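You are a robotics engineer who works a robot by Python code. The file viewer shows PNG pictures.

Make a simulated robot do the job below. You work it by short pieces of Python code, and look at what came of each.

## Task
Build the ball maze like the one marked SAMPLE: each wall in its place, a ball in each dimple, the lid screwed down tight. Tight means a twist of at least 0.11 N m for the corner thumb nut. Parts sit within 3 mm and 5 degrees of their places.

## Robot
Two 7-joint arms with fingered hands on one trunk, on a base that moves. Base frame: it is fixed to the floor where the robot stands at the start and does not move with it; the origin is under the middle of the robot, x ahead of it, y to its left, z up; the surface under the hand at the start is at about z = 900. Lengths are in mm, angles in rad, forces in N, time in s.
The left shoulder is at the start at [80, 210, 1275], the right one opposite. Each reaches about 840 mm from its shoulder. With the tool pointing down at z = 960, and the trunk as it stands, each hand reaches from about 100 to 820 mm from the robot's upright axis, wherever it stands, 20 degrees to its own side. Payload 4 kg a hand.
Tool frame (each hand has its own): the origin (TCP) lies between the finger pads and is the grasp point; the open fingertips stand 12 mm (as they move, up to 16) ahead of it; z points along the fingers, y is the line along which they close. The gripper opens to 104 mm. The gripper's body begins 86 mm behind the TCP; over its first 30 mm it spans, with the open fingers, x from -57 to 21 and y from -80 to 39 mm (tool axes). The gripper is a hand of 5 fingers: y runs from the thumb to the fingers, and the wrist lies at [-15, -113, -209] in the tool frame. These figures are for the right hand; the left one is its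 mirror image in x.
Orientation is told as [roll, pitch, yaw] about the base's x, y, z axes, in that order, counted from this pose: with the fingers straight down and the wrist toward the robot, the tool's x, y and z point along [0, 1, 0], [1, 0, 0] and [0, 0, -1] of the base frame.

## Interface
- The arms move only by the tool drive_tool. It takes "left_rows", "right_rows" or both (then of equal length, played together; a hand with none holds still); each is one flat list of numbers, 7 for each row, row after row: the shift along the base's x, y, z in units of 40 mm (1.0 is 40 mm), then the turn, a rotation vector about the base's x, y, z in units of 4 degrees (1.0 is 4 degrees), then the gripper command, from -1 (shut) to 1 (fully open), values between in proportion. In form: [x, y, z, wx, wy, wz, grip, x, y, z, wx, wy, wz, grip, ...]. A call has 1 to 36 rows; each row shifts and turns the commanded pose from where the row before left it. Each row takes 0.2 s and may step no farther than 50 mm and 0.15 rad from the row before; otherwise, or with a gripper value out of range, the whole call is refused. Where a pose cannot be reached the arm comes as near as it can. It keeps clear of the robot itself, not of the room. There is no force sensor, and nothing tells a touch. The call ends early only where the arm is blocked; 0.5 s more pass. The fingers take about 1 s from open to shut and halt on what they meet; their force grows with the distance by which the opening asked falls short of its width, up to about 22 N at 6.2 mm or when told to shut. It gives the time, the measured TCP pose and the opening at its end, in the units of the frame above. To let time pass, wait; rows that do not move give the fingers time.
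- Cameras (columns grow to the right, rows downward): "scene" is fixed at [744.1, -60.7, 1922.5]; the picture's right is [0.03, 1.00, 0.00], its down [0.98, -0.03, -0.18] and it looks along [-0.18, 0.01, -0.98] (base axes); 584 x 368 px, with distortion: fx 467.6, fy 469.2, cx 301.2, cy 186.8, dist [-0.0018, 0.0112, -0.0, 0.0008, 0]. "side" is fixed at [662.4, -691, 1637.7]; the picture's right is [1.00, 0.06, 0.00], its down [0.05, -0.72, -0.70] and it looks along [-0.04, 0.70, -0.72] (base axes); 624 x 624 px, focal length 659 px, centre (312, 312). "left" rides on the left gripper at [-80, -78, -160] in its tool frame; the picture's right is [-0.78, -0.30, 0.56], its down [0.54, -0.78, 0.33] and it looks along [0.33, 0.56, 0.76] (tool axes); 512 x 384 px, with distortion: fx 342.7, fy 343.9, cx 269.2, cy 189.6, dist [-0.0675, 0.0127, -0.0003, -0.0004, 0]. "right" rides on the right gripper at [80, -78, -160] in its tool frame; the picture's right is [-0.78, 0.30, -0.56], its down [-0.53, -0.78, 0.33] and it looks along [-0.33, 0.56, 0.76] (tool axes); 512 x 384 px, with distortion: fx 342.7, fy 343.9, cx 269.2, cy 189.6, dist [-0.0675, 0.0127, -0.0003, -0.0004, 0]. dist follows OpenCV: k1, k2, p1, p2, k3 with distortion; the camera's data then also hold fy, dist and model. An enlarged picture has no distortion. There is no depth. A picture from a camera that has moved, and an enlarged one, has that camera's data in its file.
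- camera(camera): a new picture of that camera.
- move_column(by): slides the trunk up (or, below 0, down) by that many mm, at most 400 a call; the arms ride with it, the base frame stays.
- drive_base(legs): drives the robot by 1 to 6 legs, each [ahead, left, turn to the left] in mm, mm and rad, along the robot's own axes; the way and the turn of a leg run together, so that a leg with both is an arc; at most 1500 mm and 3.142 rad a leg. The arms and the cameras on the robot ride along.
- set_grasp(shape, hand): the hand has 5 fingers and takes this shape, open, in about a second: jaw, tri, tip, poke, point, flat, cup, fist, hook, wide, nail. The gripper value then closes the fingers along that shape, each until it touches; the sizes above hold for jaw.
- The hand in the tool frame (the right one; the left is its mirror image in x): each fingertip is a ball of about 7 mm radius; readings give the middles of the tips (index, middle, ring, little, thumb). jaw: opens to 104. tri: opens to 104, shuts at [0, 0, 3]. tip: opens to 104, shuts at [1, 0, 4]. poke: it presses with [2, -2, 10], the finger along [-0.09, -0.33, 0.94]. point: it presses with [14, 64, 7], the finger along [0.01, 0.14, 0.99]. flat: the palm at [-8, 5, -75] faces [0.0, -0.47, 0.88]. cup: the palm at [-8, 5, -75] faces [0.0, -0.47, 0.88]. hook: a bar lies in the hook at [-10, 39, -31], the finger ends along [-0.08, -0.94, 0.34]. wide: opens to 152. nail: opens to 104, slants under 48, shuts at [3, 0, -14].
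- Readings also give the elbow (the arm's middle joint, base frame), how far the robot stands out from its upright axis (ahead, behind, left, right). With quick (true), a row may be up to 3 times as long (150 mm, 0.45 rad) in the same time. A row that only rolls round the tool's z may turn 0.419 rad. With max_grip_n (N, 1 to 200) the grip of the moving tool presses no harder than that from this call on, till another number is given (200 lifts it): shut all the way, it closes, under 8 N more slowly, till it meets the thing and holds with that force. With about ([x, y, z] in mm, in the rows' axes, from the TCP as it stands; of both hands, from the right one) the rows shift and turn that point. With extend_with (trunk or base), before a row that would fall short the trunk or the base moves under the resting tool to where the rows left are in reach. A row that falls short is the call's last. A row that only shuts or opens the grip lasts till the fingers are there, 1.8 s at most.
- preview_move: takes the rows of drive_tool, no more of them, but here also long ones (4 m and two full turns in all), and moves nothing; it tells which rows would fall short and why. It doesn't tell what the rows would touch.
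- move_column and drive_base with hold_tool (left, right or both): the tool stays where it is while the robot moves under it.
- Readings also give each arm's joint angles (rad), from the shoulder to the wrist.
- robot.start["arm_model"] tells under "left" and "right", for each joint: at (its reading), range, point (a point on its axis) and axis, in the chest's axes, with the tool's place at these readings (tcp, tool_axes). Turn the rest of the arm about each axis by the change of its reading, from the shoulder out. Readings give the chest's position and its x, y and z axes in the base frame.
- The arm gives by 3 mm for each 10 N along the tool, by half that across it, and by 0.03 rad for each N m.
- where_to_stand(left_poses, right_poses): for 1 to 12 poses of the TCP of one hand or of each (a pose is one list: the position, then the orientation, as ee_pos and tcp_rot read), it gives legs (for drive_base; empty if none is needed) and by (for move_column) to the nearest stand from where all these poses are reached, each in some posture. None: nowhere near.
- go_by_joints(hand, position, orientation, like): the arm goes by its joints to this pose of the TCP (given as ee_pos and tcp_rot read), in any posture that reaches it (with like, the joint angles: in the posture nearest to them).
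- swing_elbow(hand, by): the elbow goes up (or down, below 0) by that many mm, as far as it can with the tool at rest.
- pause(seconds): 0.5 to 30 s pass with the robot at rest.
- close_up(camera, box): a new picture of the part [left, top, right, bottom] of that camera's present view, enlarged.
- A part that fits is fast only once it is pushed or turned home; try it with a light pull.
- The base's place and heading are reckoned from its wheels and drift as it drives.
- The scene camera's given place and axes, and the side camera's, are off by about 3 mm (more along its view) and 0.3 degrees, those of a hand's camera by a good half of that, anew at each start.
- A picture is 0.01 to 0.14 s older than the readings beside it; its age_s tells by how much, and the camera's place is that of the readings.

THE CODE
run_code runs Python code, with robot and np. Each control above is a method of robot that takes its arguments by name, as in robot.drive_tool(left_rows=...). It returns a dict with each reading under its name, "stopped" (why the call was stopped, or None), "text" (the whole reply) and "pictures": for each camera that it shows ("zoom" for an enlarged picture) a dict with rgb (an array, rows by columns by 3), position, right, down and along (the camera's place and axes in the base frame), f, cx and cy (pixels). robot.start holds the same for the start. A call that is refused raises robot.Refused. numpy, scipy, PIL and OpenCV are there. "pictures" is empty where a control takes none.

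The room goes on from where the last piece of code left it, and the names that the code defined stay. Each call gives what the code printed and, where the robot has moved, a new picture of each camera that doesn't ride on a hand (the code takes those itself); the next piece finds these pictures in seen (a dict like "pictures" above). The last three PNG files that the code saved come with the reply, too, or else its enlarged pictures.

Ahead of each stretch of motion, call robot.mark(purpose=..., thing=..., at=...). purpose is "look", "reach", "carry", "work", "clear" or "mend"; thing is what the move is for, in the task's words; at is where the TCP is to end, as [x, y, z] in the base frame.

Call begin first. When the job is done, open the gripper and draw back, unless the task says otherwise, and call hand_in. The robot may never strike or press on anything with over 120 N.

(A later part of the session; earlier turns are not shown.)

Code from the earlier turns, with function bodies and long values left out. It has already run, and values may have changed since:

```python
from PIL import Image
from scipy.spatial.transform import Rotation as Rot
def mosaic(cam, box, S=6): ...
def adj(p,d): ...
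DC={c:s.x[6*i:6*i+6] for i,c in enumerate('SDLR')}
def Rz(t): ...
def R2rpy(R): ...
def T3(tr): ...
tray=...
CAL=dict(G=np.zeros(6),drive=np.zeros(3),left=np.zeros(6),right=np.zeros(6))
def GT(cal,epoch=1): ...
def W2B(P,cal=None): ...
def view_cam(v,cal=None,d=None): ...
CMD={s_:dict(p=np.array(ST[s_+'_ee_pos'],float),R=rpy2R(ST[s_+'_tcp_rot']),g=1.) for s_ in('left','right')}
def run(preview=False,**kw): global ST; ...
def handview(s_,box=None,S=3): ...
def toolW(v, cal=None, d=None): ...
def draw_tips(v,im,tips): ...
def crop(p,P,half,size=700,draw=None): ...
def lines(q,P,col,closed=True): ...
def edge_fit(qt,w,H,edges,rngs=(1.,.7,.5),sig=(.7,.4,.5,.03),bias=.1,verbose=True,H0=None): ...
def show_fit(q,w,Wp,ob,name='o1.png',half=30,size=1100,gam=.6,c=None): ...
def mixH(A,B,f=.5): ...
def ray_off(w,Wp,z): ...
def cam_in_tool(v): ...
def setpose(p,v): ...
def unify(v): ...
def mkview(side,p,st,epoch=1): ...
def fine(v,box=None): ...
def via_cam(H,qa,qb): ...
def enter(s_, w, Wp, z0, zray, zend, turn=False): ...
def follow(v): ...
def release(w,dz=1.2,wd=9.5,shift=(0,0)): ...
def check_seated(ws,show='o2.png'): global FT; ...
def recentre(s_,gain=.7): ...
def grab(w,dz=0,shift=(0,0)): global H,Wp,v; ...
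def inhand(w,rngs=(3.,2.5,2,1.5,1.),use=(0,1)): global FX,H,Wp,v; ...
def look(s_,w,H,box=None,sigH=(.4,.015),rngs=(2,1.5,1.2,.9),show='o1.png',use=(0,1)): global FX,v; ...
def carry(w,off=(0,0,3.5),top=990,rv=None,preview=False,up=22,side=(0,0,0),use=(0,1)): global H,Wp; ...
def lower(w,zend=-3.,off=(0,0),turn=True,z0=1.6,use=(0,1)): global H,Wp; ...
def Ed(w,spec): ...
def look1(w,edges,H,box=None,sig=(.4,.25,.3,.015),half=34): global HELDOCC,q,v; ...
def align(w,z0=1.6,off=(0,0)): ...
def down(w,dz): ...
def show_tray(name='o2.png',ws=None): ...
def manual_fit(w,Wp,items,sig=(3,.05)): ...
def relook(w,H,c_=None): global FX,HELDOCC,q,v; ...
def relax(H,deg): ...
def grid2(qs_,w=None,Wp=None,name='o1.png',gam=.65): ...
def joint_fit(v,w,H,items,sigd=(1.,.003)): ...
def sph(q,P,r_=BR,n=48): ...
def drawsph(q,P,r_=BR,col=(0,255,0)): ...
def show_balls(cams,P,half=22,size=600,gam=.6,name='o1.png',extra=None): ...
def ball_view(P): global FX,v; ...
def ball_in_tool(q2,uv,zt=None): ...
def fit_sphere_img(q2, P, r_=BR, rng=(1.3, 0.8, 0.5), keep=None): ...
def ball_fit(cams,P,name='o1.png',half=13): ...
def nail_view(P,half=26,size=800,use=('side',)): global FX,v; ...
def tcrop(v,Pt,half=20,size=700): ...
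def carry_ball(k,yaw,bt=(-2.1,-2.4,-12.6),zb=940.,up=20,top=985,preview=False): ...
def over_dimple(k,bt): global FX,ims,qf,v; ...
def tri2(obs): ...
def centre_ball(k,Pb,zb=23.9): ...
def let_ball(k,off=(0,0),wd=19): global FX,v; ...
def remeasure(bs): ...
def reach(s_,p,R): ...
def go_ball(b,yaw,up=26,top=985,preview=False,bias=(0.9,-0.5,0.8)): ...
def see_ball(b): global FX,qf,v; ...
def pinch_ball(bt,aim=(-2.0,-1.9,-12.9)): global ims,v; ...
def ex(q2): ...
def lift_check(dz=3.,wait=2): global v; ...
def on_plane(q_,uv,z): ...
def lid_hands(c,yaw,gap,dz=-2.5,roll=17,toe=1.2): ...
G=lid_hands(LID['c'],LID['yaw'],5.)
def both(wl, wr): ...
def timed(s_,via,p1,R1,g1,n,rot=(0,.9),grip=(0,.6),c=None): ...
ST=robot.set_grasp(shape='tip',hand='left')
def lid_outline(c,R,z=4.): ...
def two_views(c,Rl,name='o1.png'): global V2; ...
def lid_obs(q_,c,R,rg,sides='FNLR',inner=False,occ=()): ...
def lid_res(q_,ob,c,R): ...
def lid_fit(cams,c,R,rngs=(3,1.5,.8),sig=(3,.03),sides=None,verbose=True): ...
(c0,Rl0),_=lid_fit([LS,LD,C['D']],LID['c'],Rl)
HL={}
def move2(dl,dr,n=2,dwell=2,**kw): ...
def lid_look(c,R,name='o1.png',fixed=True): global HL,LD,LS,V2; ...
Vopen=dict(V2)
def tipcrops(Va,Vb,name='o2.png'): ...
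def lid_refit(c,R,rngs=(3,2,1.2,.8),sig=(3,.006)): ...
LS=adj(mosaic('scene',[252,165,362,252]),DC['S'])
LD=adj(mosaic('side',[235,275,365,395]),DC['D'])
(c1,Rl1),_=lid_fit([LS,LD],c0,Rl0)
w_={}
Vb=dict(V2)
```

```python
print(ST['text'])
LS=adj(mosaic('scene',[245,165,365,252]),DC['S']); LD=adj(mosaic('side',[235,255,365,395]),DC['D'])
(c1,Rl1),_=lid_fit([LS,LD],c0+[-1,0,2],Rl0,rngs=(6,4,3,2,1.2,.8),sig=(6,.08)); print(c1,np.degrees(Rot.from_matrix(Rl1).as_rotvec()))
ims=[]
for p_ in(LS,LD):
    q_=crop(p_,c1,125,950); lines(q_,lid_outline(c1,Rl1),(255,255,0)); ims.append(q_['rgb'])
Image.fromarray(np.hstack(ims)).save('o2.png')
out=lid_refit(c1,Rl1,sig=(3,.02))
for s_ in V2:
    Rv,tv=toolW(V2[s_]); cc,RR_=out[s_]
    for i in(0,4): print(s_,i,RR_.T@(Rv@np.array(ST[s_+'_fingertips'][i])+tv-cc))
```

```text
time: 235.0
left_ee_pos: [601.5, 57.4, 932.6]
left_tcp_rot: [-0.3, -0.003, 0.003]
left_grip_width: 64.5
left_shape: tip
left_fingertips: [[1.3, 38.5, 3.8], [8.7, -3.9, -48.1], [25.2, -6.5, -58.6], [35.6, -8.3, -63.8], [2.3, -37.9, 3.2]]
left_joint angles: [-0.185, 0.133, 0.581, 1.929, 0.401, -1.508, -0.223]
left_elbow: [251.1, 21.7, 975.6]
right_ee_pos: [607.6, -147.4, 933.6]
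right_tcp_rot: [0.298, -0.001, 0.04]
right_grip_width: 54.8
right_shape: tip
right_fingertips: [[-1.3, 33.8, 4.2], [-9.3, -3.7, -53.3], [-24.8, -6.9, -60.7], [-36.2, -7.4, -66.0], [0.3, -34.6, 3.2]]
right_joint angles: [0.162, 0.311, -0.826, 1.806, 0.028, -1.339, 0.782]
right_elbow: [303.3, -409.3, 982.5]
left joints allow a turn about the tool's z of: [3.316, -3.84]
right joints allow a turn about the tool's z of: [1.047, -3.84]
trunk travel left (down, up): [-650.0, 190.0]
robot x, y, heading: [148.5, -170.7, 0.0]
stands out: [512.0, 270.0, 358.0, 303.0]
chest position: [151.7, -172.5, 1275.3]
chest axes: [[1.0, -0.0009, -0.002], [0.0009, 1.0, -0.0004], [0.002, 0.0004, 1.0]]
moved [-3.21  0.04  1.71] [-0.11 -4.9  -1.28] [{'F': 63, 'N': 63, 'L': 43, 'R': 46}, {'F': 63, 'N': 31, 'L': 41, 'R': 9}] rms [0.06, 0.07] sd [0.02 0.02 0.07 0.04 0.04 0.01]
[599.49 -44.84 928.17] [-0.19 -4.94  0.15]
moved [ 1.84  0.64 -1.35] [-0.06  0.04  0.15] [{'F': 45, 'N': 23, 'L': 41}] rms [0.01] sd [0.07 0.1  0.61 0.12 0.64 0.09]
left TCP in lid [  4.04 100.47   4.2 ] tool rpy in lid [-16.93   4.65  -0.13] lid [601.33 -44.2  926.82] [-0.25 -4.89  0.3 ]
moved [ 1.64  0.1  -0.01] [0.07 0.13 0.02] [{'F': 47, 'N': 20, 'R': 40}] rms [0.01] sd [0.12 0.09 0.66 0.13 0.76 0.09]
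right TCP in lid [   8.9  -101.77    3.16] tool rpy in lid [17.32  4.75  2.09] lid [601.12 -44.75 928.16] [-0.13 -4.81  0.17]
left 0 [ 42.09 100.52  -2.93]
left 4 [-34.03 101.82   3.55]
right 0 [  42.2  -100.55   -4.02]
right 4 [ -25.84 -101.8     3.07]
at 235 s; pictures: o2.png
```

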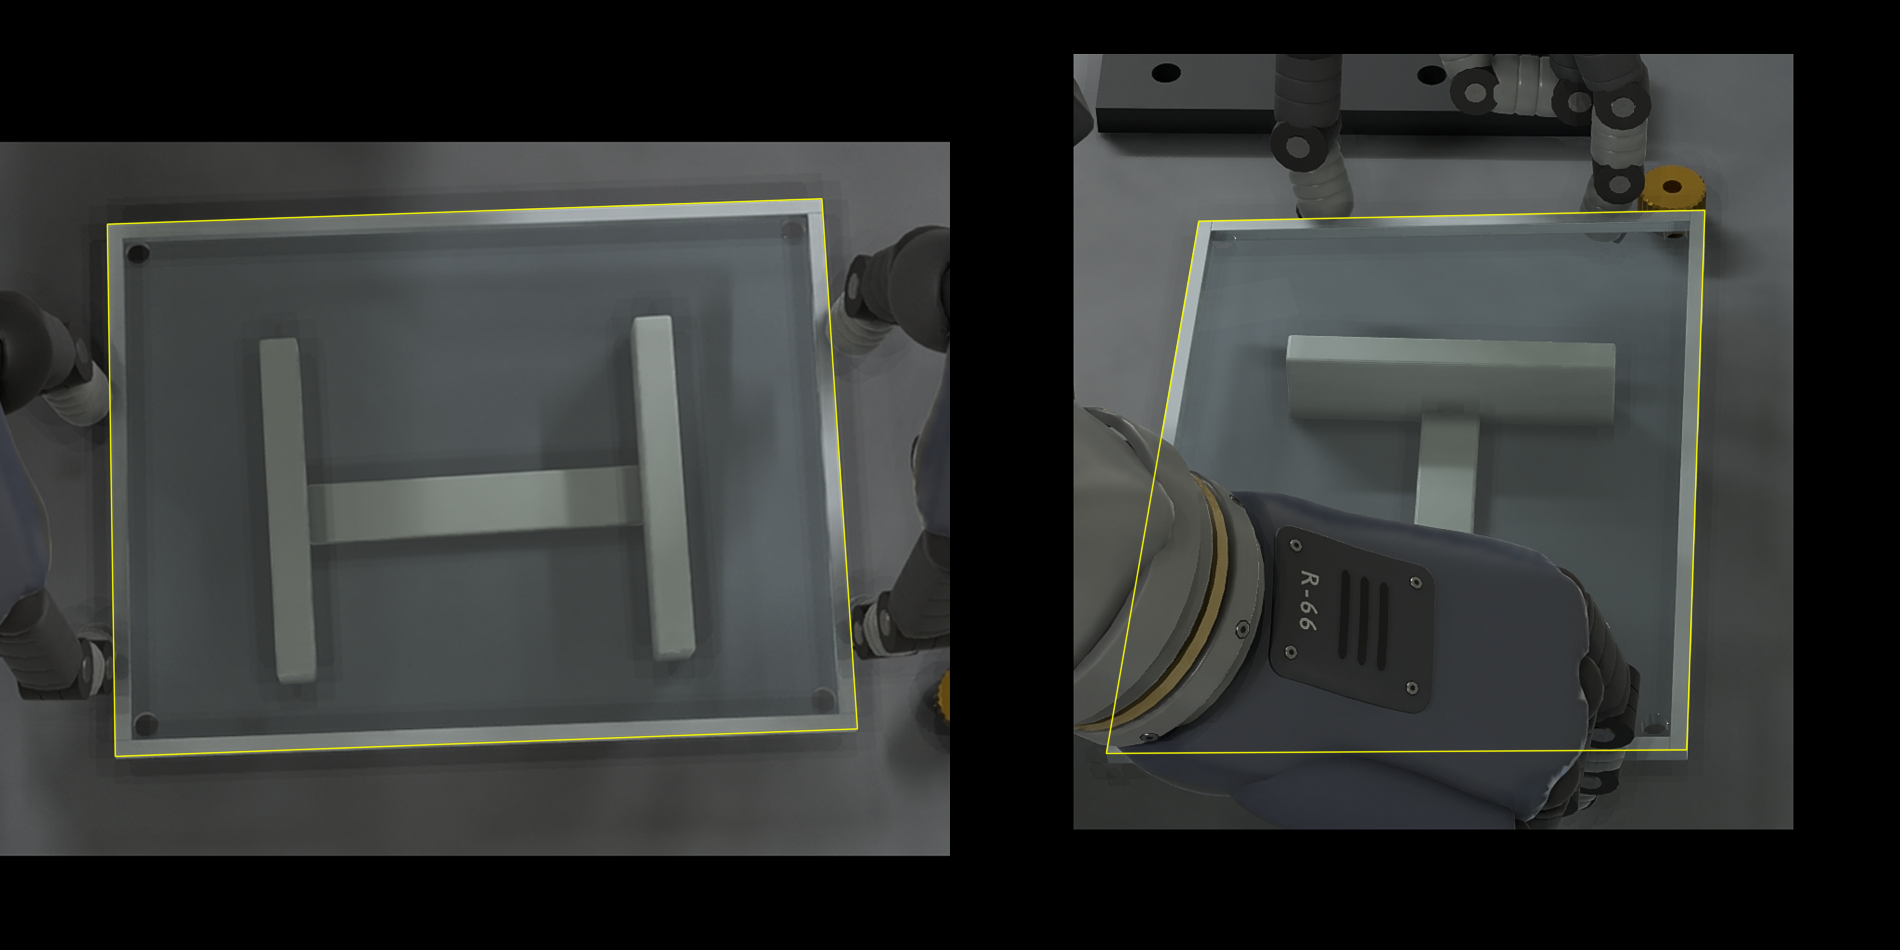

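View /workdir/runs/start0/o1.png

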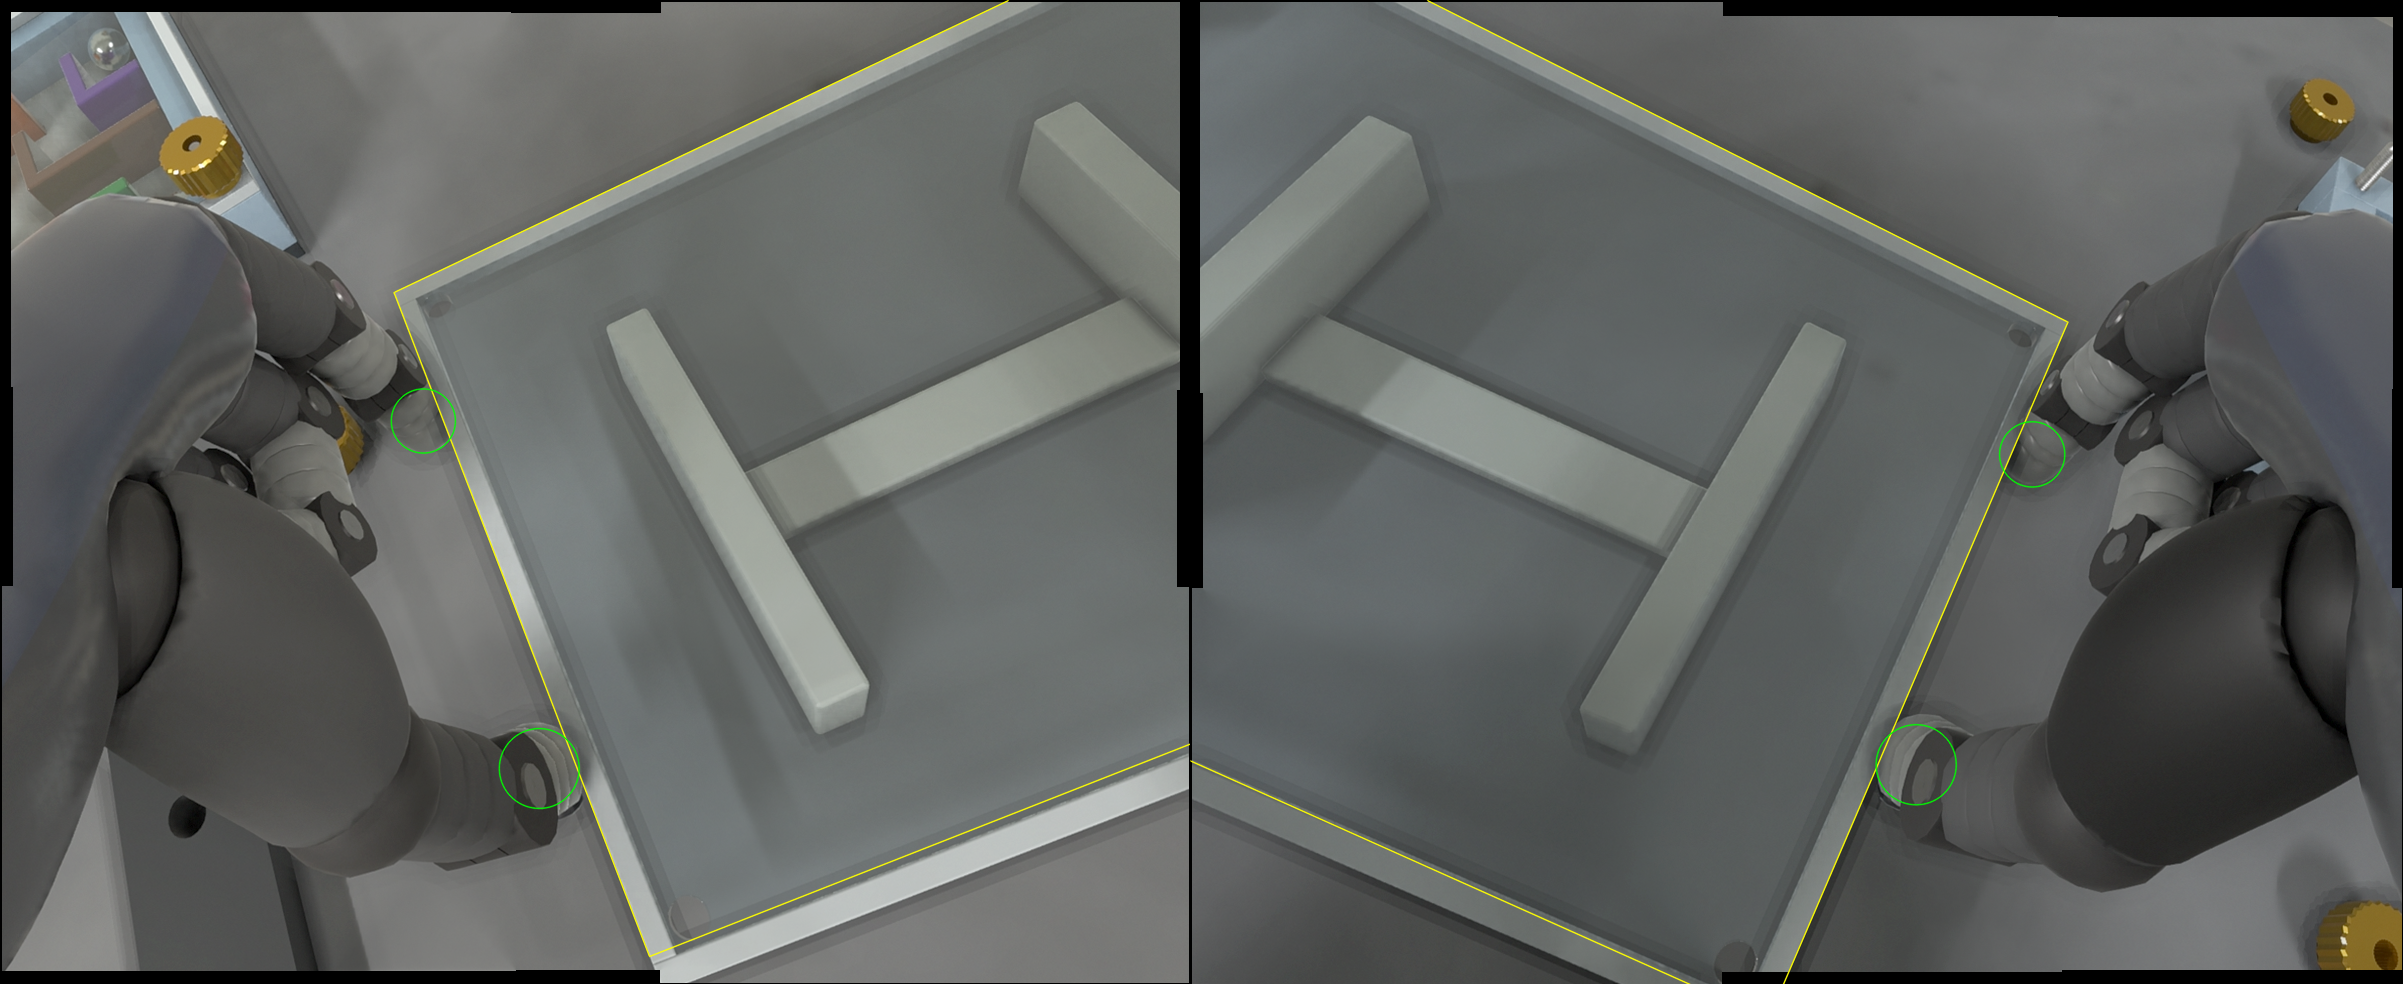

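```python
robot.mark(purpose='mend',thing='lid',at=(CMD['left']['p']+[0,6,-9]).round(1).tolist())
move2((0,0,-8),(0,0,-8),n=2,dwell=1)
move2((0,6,0),(0,-6,0),n=1,dwell=2,max_grip_n=1)
for s_ in G: print(s_,ST[s_+'_fingertips'])
LS=adj(mosaic('scene',[245,165,365,252]),DC['S']); LD=adj(mosaic('side',[235,255,365,395]),DC['D'])
(c1,Rl1),_=lid_fit([LS,LD],np.r_[c1[:2],924.4],Rz(np.radians(.3)),rngs=(5,4,3,2,1.2,.8),sig=(6,.02)); print(c1,np.degrees(Rot.from_matrix(Rl1).as_rotvec()))
def lid_look(c,R,name='o1.png',rngs=(3,2,1.2,.8),sig=(3,.006)):
    global V2
    V2={s_:handview(s_,[120,60,512,384] if s_=='left' else [0,60,400,384],3) for s_ in('left','right')}
    out=lid_refit(c,R,rngs,sig); ims=[]
    for s_,vv in V2.items():
        Rv,tv=toolW(vv); cc,R_=out[s_]; print(s_,'tips in lid',[(R_.T@(Rv@np.array(ST[s_+'_fingertips'][i])+tv-cc)).round(1).tolist() for i in(0,4)])
        q_=dict(view_cam(vv,d=vv['d'])); q_['rgb']=(255*(q_['rgb']/255.)**.75).astype(np.uint8); lines(q_,lid_outline(cc,R_),(255,255,0)); ims.append(q_['rgb'])
    h=min(i.shape[0] for i in ims); Image.fromarray(np.hstack([i[:h] for i in ims])).resize((1800,int(1800*h/sum(i.shape[1] for i in ims)))).save(name); return out
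out=lid_look(c1,Rl1)
```

```text
left t 236.1 pos [600.8  56.1 924.7] rot [-17.13  -0.17   0.29] err [1.2  1.06 1.15] [-0.18 -0.21  0.02] w 67.0 tips [0.9, 40.5, 4.1] [1.2, -41.1, 2.5] elbow [242.6, 26.8, 974.0] q [-0.19  0.12  0.58  1.91  0.41 -1.48 -0.23] chest [151.6, -172.6, 1275.3]  
right t 236.1 pos [ 605.4 -146.5  926.5] rot [17.02  0.06  2.46] err [-1.11 -2.42  1.04] [-0.03  0.02 -0.2 ] w 68.7 tips [-1.2, 40.2, 4.1] [-1.2, -41.1, 3.0] elbow [299.2, -407.2, 985.9] q [ 0.17  0.29 -0.83  1.79  0.02 -1.31  0.78] chest [151.6, -172.6, 1275.3]  
left t 237.0 pos [600.6  60.7 925.2] rot [-17.25  -0.23   0.11] err [ 1.15 -0.34  1.65] [-0.29 -0.27 -0.15] w 69.6 tips [-0.3, 41.7, 4.6] [-0.2, -42.1, 3.0] elbow [244.1, 23.8, 975.1] q [-0.18  0.12  0.59  1.91  0.42 -1.49 -0.25] chest [151.6, -172.5, 1275.3]  
right t 237.0 pos [ 606.9 -151.1  923. ] rot [16.96  0.06  2.58] err [ 0.24 -1.03 -2.46] [-0.09  0.01 -0.09] w 71.5 tips [0.7, 41.8, 3.7] [0.5, -42.4, 3.0] elbow [295.8, -410.9, 982.6] q [ 0.18  0.28 -0.82  1.8   0.03 -1.31  0.75] chest [151.6, -172.5, 1275.3]  
left [[-0.3, 41.7, 4.6], [9.1, -4.2, -47.2], [25.3, -6.9, -55.1], [35.6, -7.8, -61.8], [-0.2, -42.1, 3.0]]
right [[0.7, 41.8, 3.7], [-9.4, -4.2, -46.4], [-25.1, -7.5, -56.3], [-36.2, -8.2, -61.8], [0.5, -42.4, 3.0]]
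moved [ 3.43 -0.39 -0.11] [ 0.08 -0.06  1.29] [{'F': 63, 'N': 63, 'L': 47, 'R': 47}, {'F': 63, 'N': 36, 'L': 44, 'R': 10}] rms [0.07, 0.05] sd [0.02 0.02 0.07 0.05 0.06 0.01]
[602.92 -45.24 924.29] [ 0.08 -0.06  1.59]
moved [ 1.22  0.35 -0.76] [-0.22  0.03 -0.01] [{'F': 43, 'N': 25, 'L': 47}] rms [0.01] sd [0.05 0.05 0.4  0.08 0.32 0.05]
left TCP in lid [  1.79 105.17   0.79] tool rpy in lid [-17.15  -0.23  -1.47] lid [604.14 -44.88 923.53] [-0.14 -0.02  1.58]
moved [ 1.34 -0.21 -1.58] [-0.13  0.03 -0.08] [{'F': 45, 'N': 25, 'R': 46}] rms [0.02] sd [0.05 0.05 0.37 0.09 0.32 0.05]
right TCP in lid [   2.26 -105.39   -0.21] tool rpy in lid [17.05 -0.02  1.06] lid [604.25 -45.45 922.71] [-0.05 -0.03  1.51]
left tips in lid [[43.4, 102.5, -3.4], [-40.3, 105.2, -2.2]]
right tips in lid [[44.0, -102.9, -3.5], [-40.2, -104.8, -2.9]]
at 237 s; pictures: scene, side, o1.png
```

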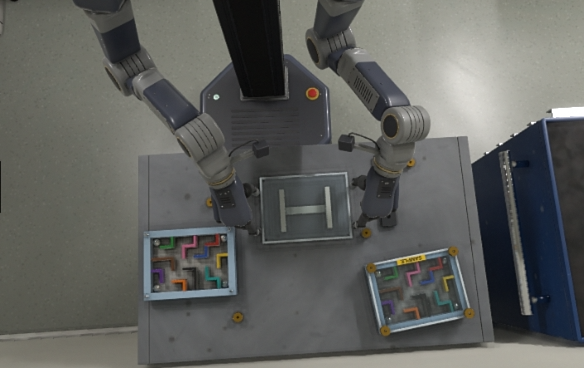

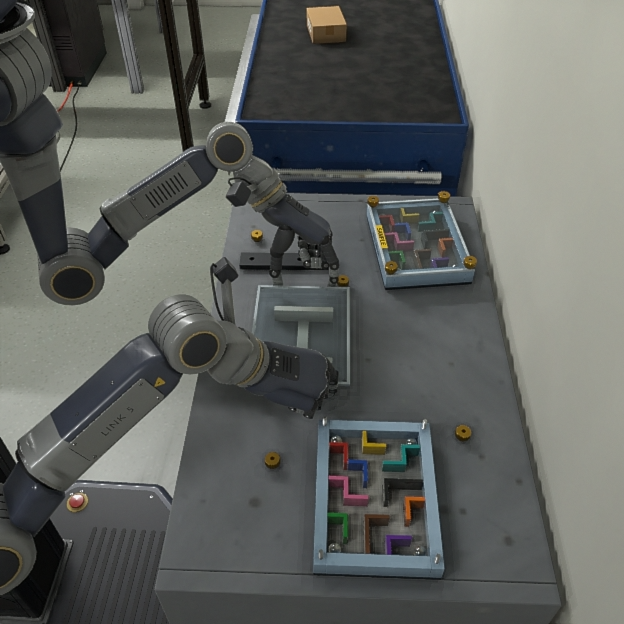

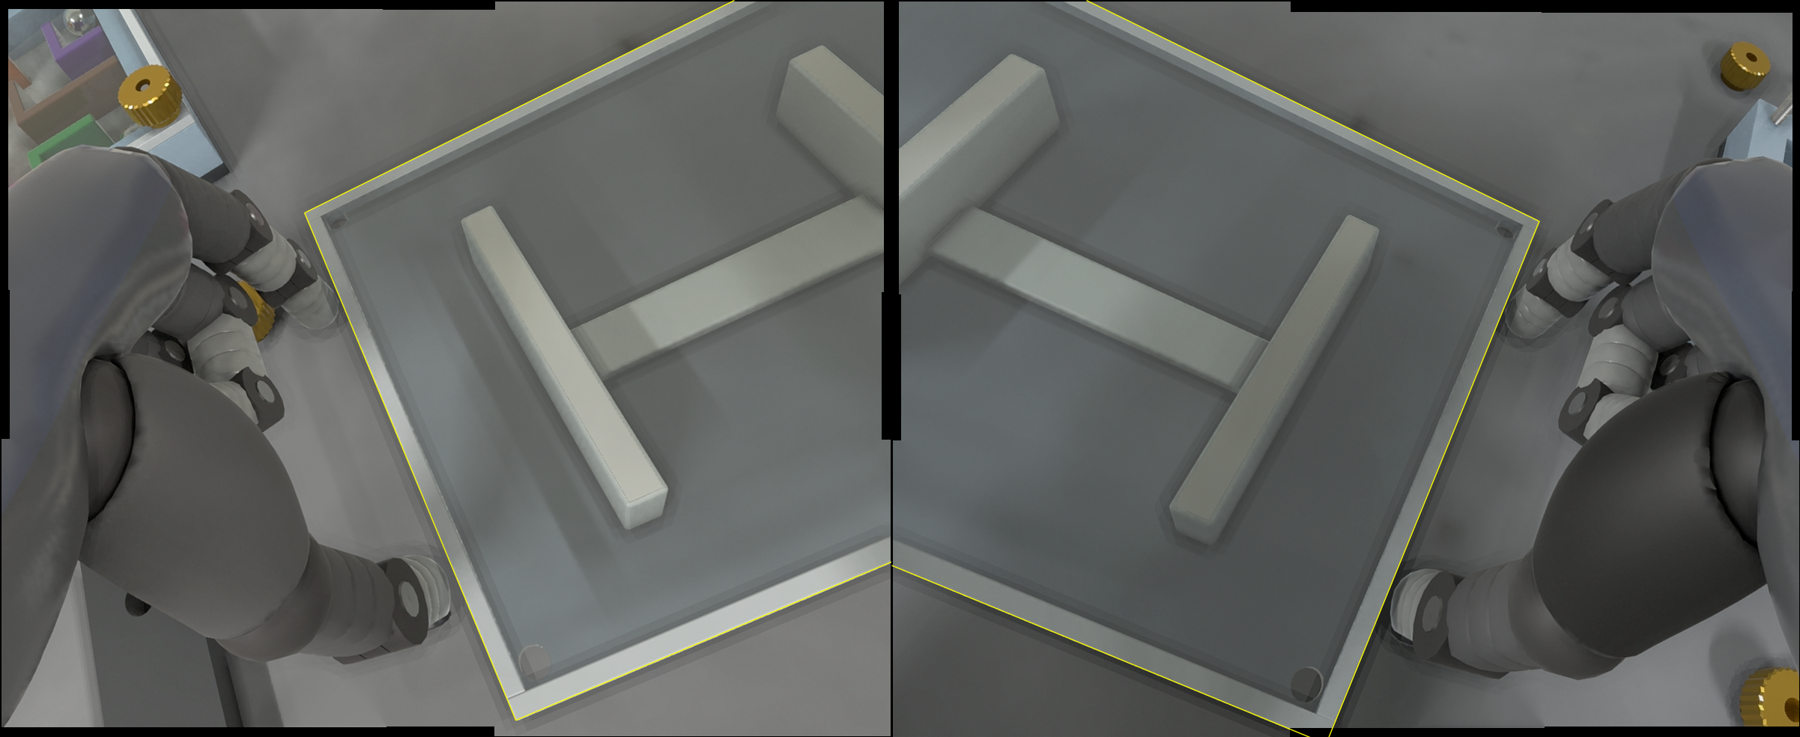

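```python
robot.mark(purpose='mend',thing='lid',at=(CMD['left']['p']+[-1.8,-6,-1]).round(1).tolist())
w_={}
for s_,d,dy in(('left',(-1.6,0,-1.0),.95),('right',(-2.0,0,-.4),-.6)):
    sg=1 if s_=='left' else -1; c=CMD[s_]; R=Rz(np.radians(dy))@c['R']; p=c['p']+Rl1@np.array(d); p2=p+Rl1@[0,-sg*6.,0]
    w_[s_]=[(p,R,c['g'],1),(p2,R,c['g'],2),(p2,R,c['g'],5)]
run(**w_,max_grip_n=1)
for s_ in G: print(s_,ST[s_+'_fingertips'])
Vb=dict(V2); out=lid_look(c1,Rl1); tipcrops(Vb,V2)
```

```text
left t 239.0 pos [599.1  56.8 924. ] rot [-17.19  -0.11   1.03] err [1.08 1.8  1.46] [-0.23 -0.16 -0.19] w 69.0 tips [-0.3, 41.7, 4.6] [-0.1, -43.5, 3.4] elbow [240.9, 24.1, 974.3] q [-0.19  0.1   0.58  1.92  0.4  -1.47 -0.21] chest [151.7, -172.5, 1275.3]  
right t 239.0 pos [ 603.9 -147.4  924.1] rot [16.96  0.06  1.95] err [-0.6  -3.27 -0.97] [-0.09  0.02 -0.12] w 69.6 tips [0.7, 41.8, 3.7] [-1.1, -43.0, 2.6] elbow [295.1, -409.7, 981.8] q [ 0.16  0.28 -0.83  1.79  0.01 -1.31  0.78] chest [151.7, -172.5, 1275.3]  
left [[-0.3, 41.7, 4.6], [9.1, -4.2, -47.2], [25.3, -6.9, -55.1], [35.6, -7.8, -61.8], [-0.1, -43.5, 3.4]]
right [[0.7, 41.8, 3.7], [-9.4, -4.2, -46.4], [-25.1, -7.5, -56.3], [-36.2, -8.2, -61.8], [-1.1, -43.0, 2.6]]
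moved [ 1.23  0.56 -0.6 ] [-0.12  0.03  0.11] [{'F': 43, 'N': 27, 'L': 47}] rms [0.01] sd [0.05 0.06 0.38 0.09 0.31 0.05]
left TCP in lid [  0.21 101.04  -0.92] tool rpy in lid [-17.18  -0.05  -0.67] lid [604.14 -44.68 923.69] [-0.04 -0.03  1.7 ]
moved [ 0.5   0.04 -0.53] [-0.    0.08  0.2 ] [{'F': 45, 'N': 27, 'R': 45}] rms [0.02] sd [0.05 0.06 0.36 0.09 0.31 0.05]
right TCP in lid [   0.16 -101.13   -1.15] tool rpy in lid [16.8   0.01  0.14] lid [603.42 -45.19 923.76] [0.08 0.02 1.79]
left tips in lid [[41.9, 98.9, -5.2], [-43.3, 100.4, -4.2]]
right tips in lid [[42.0, -99.3, -4.5], [-42.8, -101.5, -3.9]]
at 239 s; pictures: scene, side, o1.png, o2.png
```

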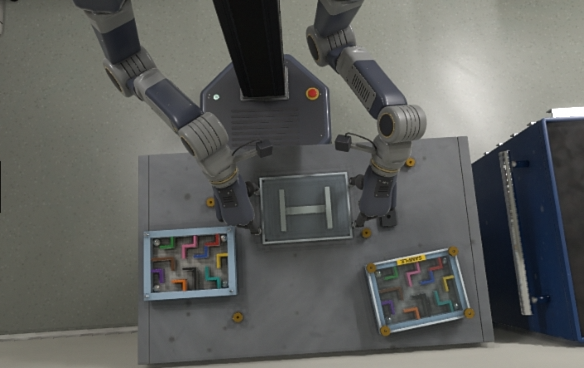

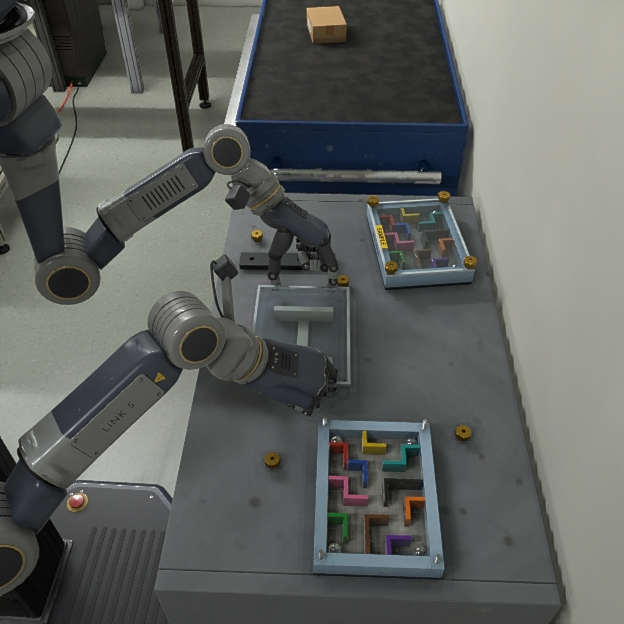

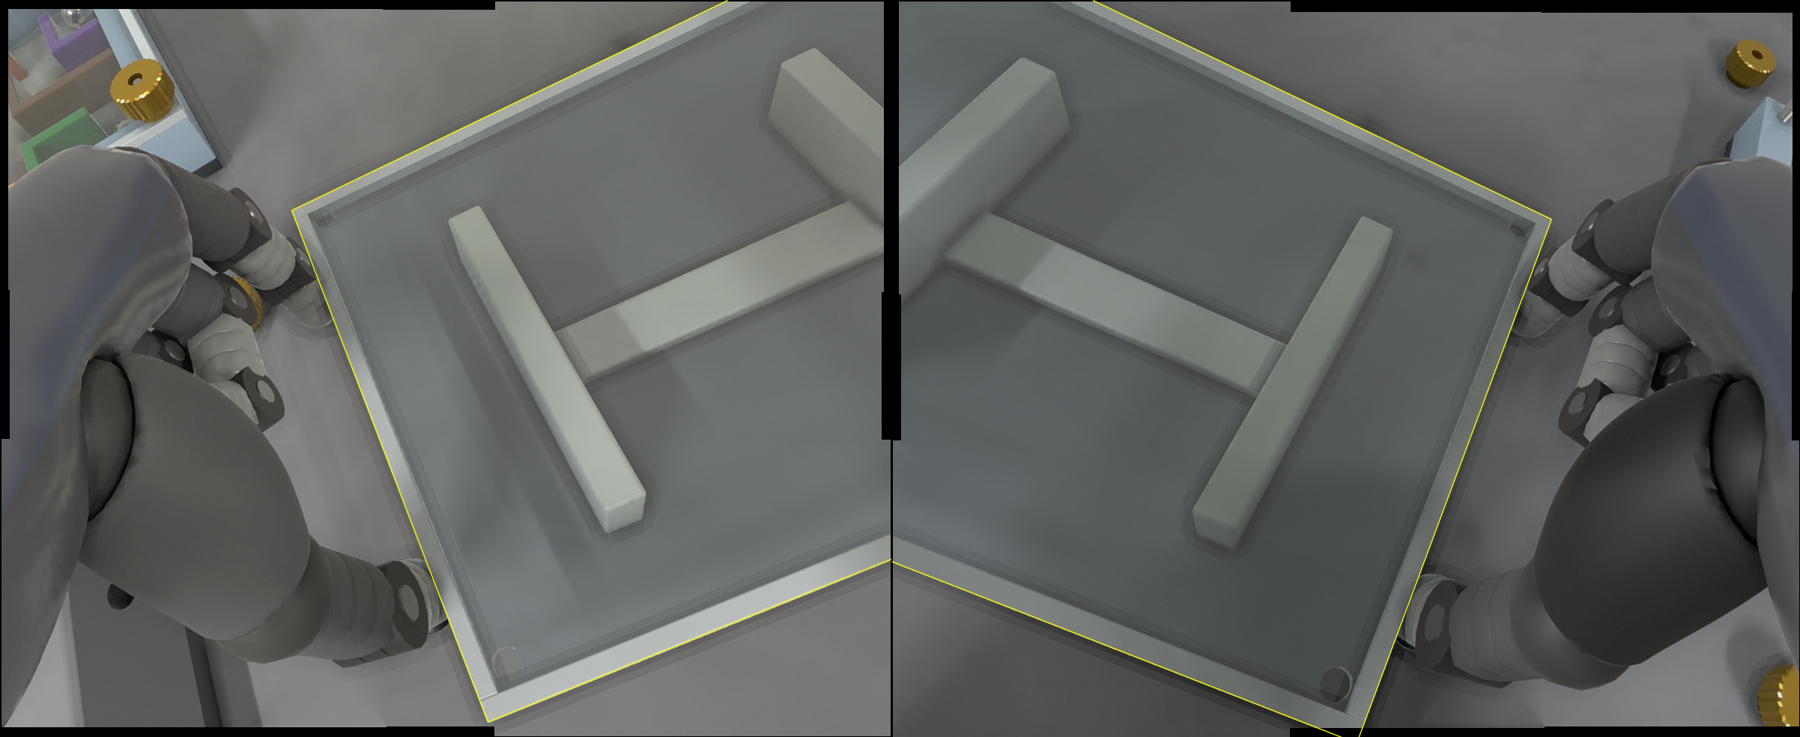

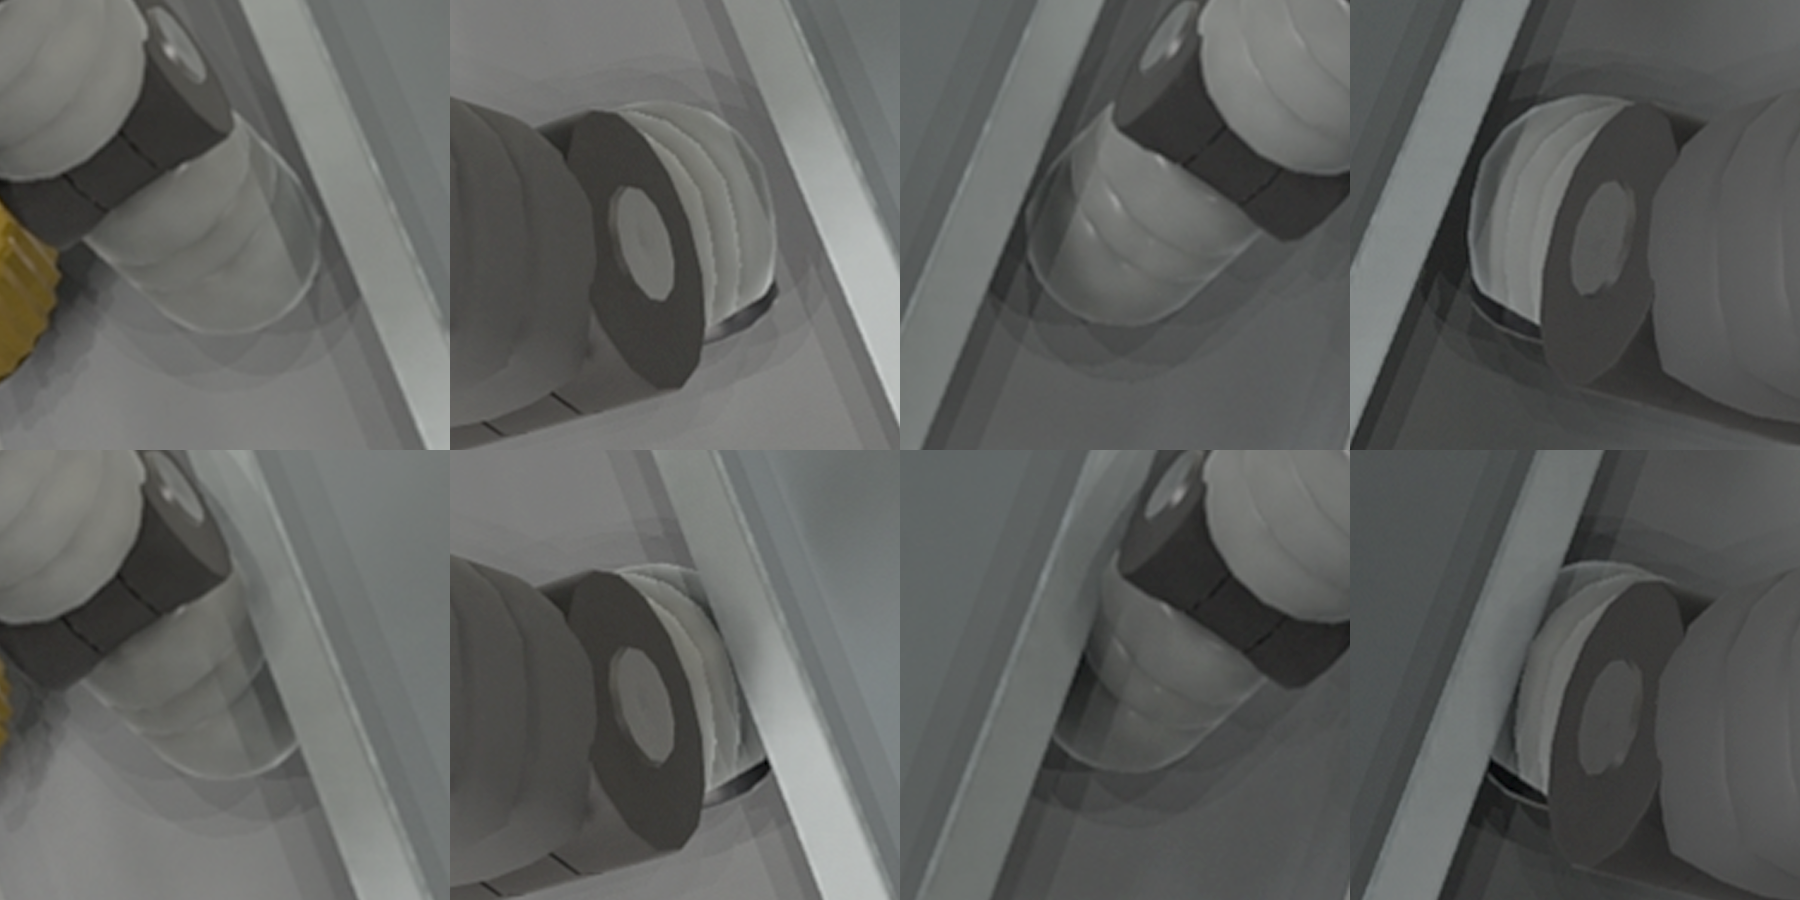

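```python
robot.mark(purpose='carry',thing='lid',at=(CMD['left']['p']+[0,0,8]).round(1).tolist())
move2((0,0,8),(0,0,8),n=2,dwell=5,max_grip_n=1)
Vb=dict(V2); out=lid_look(c1+[0.5,0,8],Rl1,sig=(4,.03),rngs=(4,3,2,1.2,.8)); tipcrops(Vb,V2)
```

```text
left t 240.8 pos [598.7  56.2 930.8] rot [-17.19  -0.17   1.03] err [0.69 1.19 0.26] [-0.23 -0.22 -0.19] w 67.3 tips [-0.6, 42.6, 3.1] [-0.1, -43.5, 3.4] elbow [245.8, 24.1, 976.3] q [-0.18  0.12  0.58  1.94  0.4  -1.5  -0.2 ] chest [151.7, -172.5, 1275.5]  
right t 240.8 pos [ 604.6 -146.5  931.5] rot [16.96  0.    2.01] err [ 0.11 -2.37 -1.57] [-0.09 -0.04 -0.06] w 69.9 tips [0.7, 41.8, 3.7] [0.1, -42.8, 3.1] elbow [305.4, -414.3, 987.5] q [ 0.18  0.31 -0.86  1.81  0.02 -1.34  0.8 ] chest [151.7, -172.5, 1275.5]  
moved [ 0.27  0.73 -0.49] [-0.31  0.01  0.14] [{'F': 43, 'N': 27, 'L': 47}] rms [0.01] sd [0.05 0.12 0.78 0.1  0.65 0.08]
left TCP in lid [  0.03 100.85  -1.3 ] tool rpy in lid [-17.02  -0.17  -0.69] lid [603.69 -44.51 931.8 ] [-0.23 -0.05  1.73]
moved [ 1.13  0.76 -0.07] [-0.2   0.34  0.1 ] [{'F': 45, 'N': 27, 'R': 45}] rms [0.02] sd [0.05 0.12 0.76 0.13 0.65 0.08]
right TCP in lid [   0.2  -101.67   -1.6 ] tool rpy in lid [16.99 -0.25  0.33] lid [604.54 -44.48 932.22] [-0.12  0.28  1.69]
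left tips in lid [[42.6, 98.9, -4.0], [-43.5, 100.3, -4.6]]
right tips in lid [[42.0, -99.7, -4.8], [-42.6, -100.9, -4.7]]
at 241 s; pictures: scene, side, o1.png, o2.png
```

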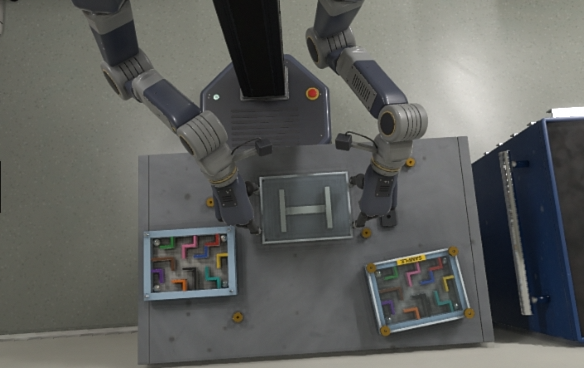

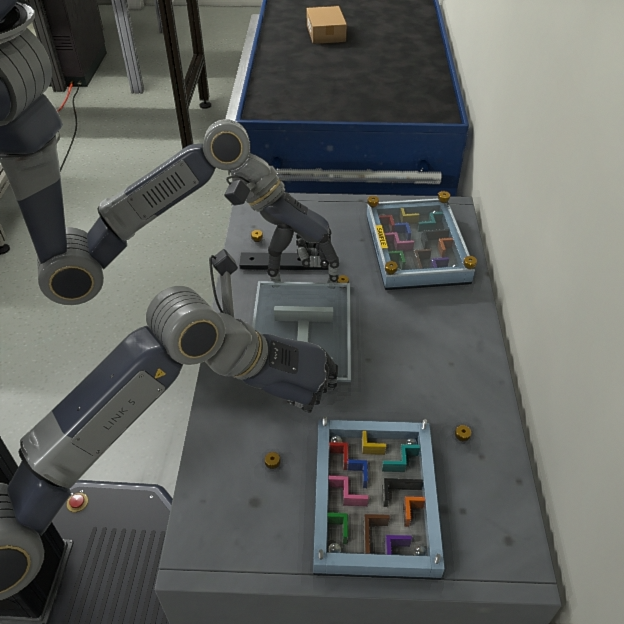

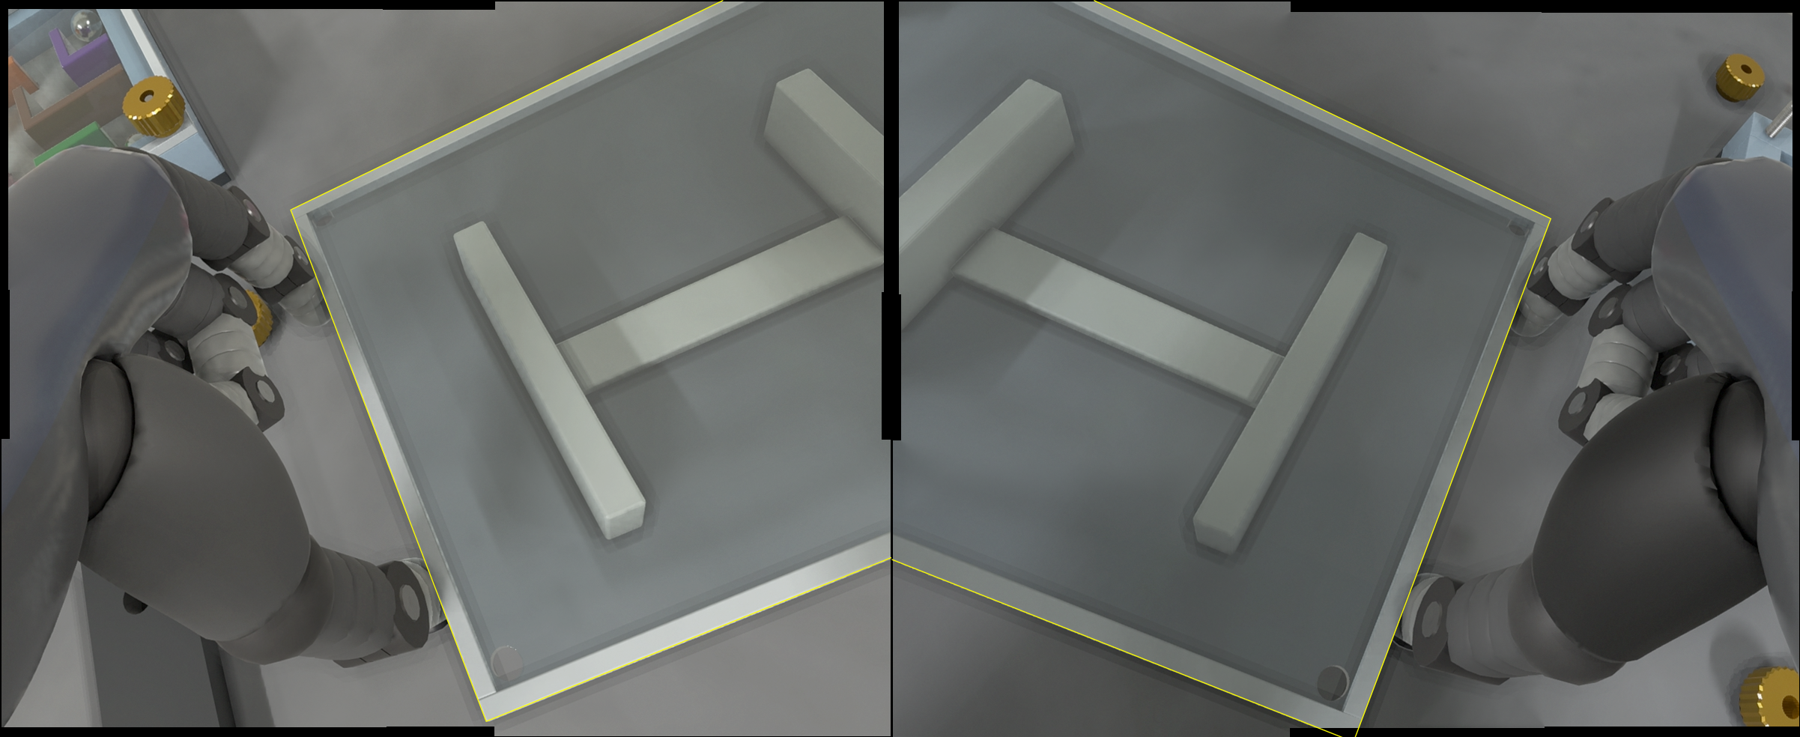

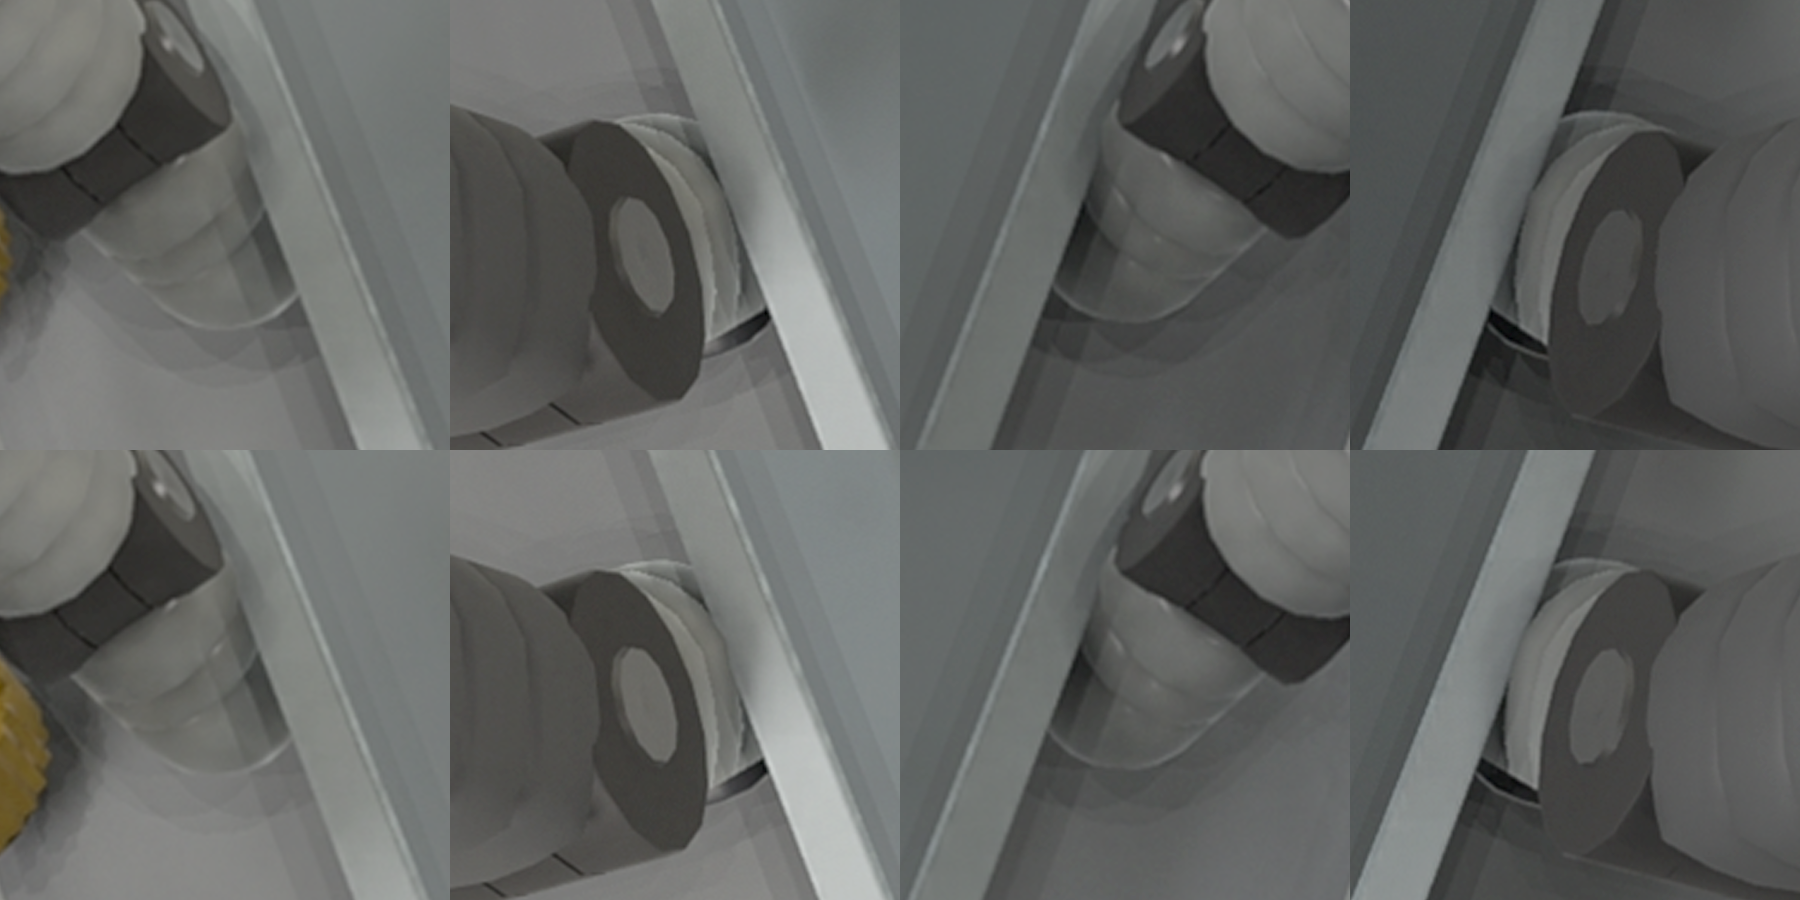

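```python
Rt,tt=T3(tray); cnow=np.mean([out[s_][0] for s_ in out],0); yawnow=1.71
goal=np.r_[tt[:2],951.5]; Rg,_=GT(CAL)
def lid_way(c_from,yaw_from,c_to,dyaw,via,n,dwell=2):
    cp=np.array([c_from,*via,c_to]); m=len(cp)-1; from math import comb
    u=np.linspace(0,1,300); B=sum(comb(m,i)*(u**i*(1-u)**(m-i))[:,None]*cp[i] for i in range(m+1)); sL=np.r_[0,np.cumsum(np.linalg.norm(np.diff(B,axis=0),axis=1))]; sL/=sL[-1]
    ways={s_:[] for s_ in('left','right')}; Rg,_=GT(CAL)
    for t in np.linspace(0,1,n+1)[1:]:
        f=.3*t+.7*(3*t*t-2*t**3); cc=np.array([np.interp(f,sL,B[:,j]) for j in range(3)]); Rd=Rot.from_rotvec(np.radians(dyaw)*f).as_matrix()
        for s_ in ways: c=CMD[s_]; ways[s_].append((W2B(cc)+Rd@(c['p']-W2B(c_from)),Rd@c['R'],c['g'],1))
    for s_ in ways: ways[s_].append((*ways[s_][-1][:3],dwell))
    return ways
ways=lid_way(cnow,yawnow,goal,np.array([0,0,np.degrees(tray[2])-yawnow]),[np.r_[cnow[:2],972],np.r_[tt[:2],975]],16)
print(np.array([w_[0] for w_ in ways['right']]).round(0).tolist()); run(preview=True,**ways)
```

```text
[[606.0, -147.0, 940.0], [609.0, -155.0, 947.0], [615.0, -168.0, 952.0], [622.0, -184.0, 957.0], [630.0, -203.0, 960.0], [638.0, -223.0, 963.0], [648.0, -244.0, 965.0], [657.0, -266.0, 966.0], [667.0, -288.0, 967.0], [676.0, -309.0, 967.0], [684.0, -330.0, 967.0], [693.0, -348.0, 965.0], [700.0, -365.0, 964.0], [706.0, -379.0, 961.0], [710.0, -389.0, 957.0], [712.0, -393.0, 952.0], [712.0, -393.0, 952.0]]
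18 rows: every row is in reach
left fingertips at the last pose, as now bent (base frame): [[749.0, -194.0, 948.0], [703.0, -172.0, 993.0], [700.0, -154.0, 996.0], [699.0, -142.0, 999.0], [664.0, -195.0, 948.0]]
right fingertips at the last pose, as now bent (base frame): [[753.0, -392.0, 948.0], [708.0, -417.0, 994.0], [705.0, -435.0, 998.0], [704.0, -448.0, 1000.0], [668.0, -395.0, 948.0]]
at 241 s; pictures: scene, side
```

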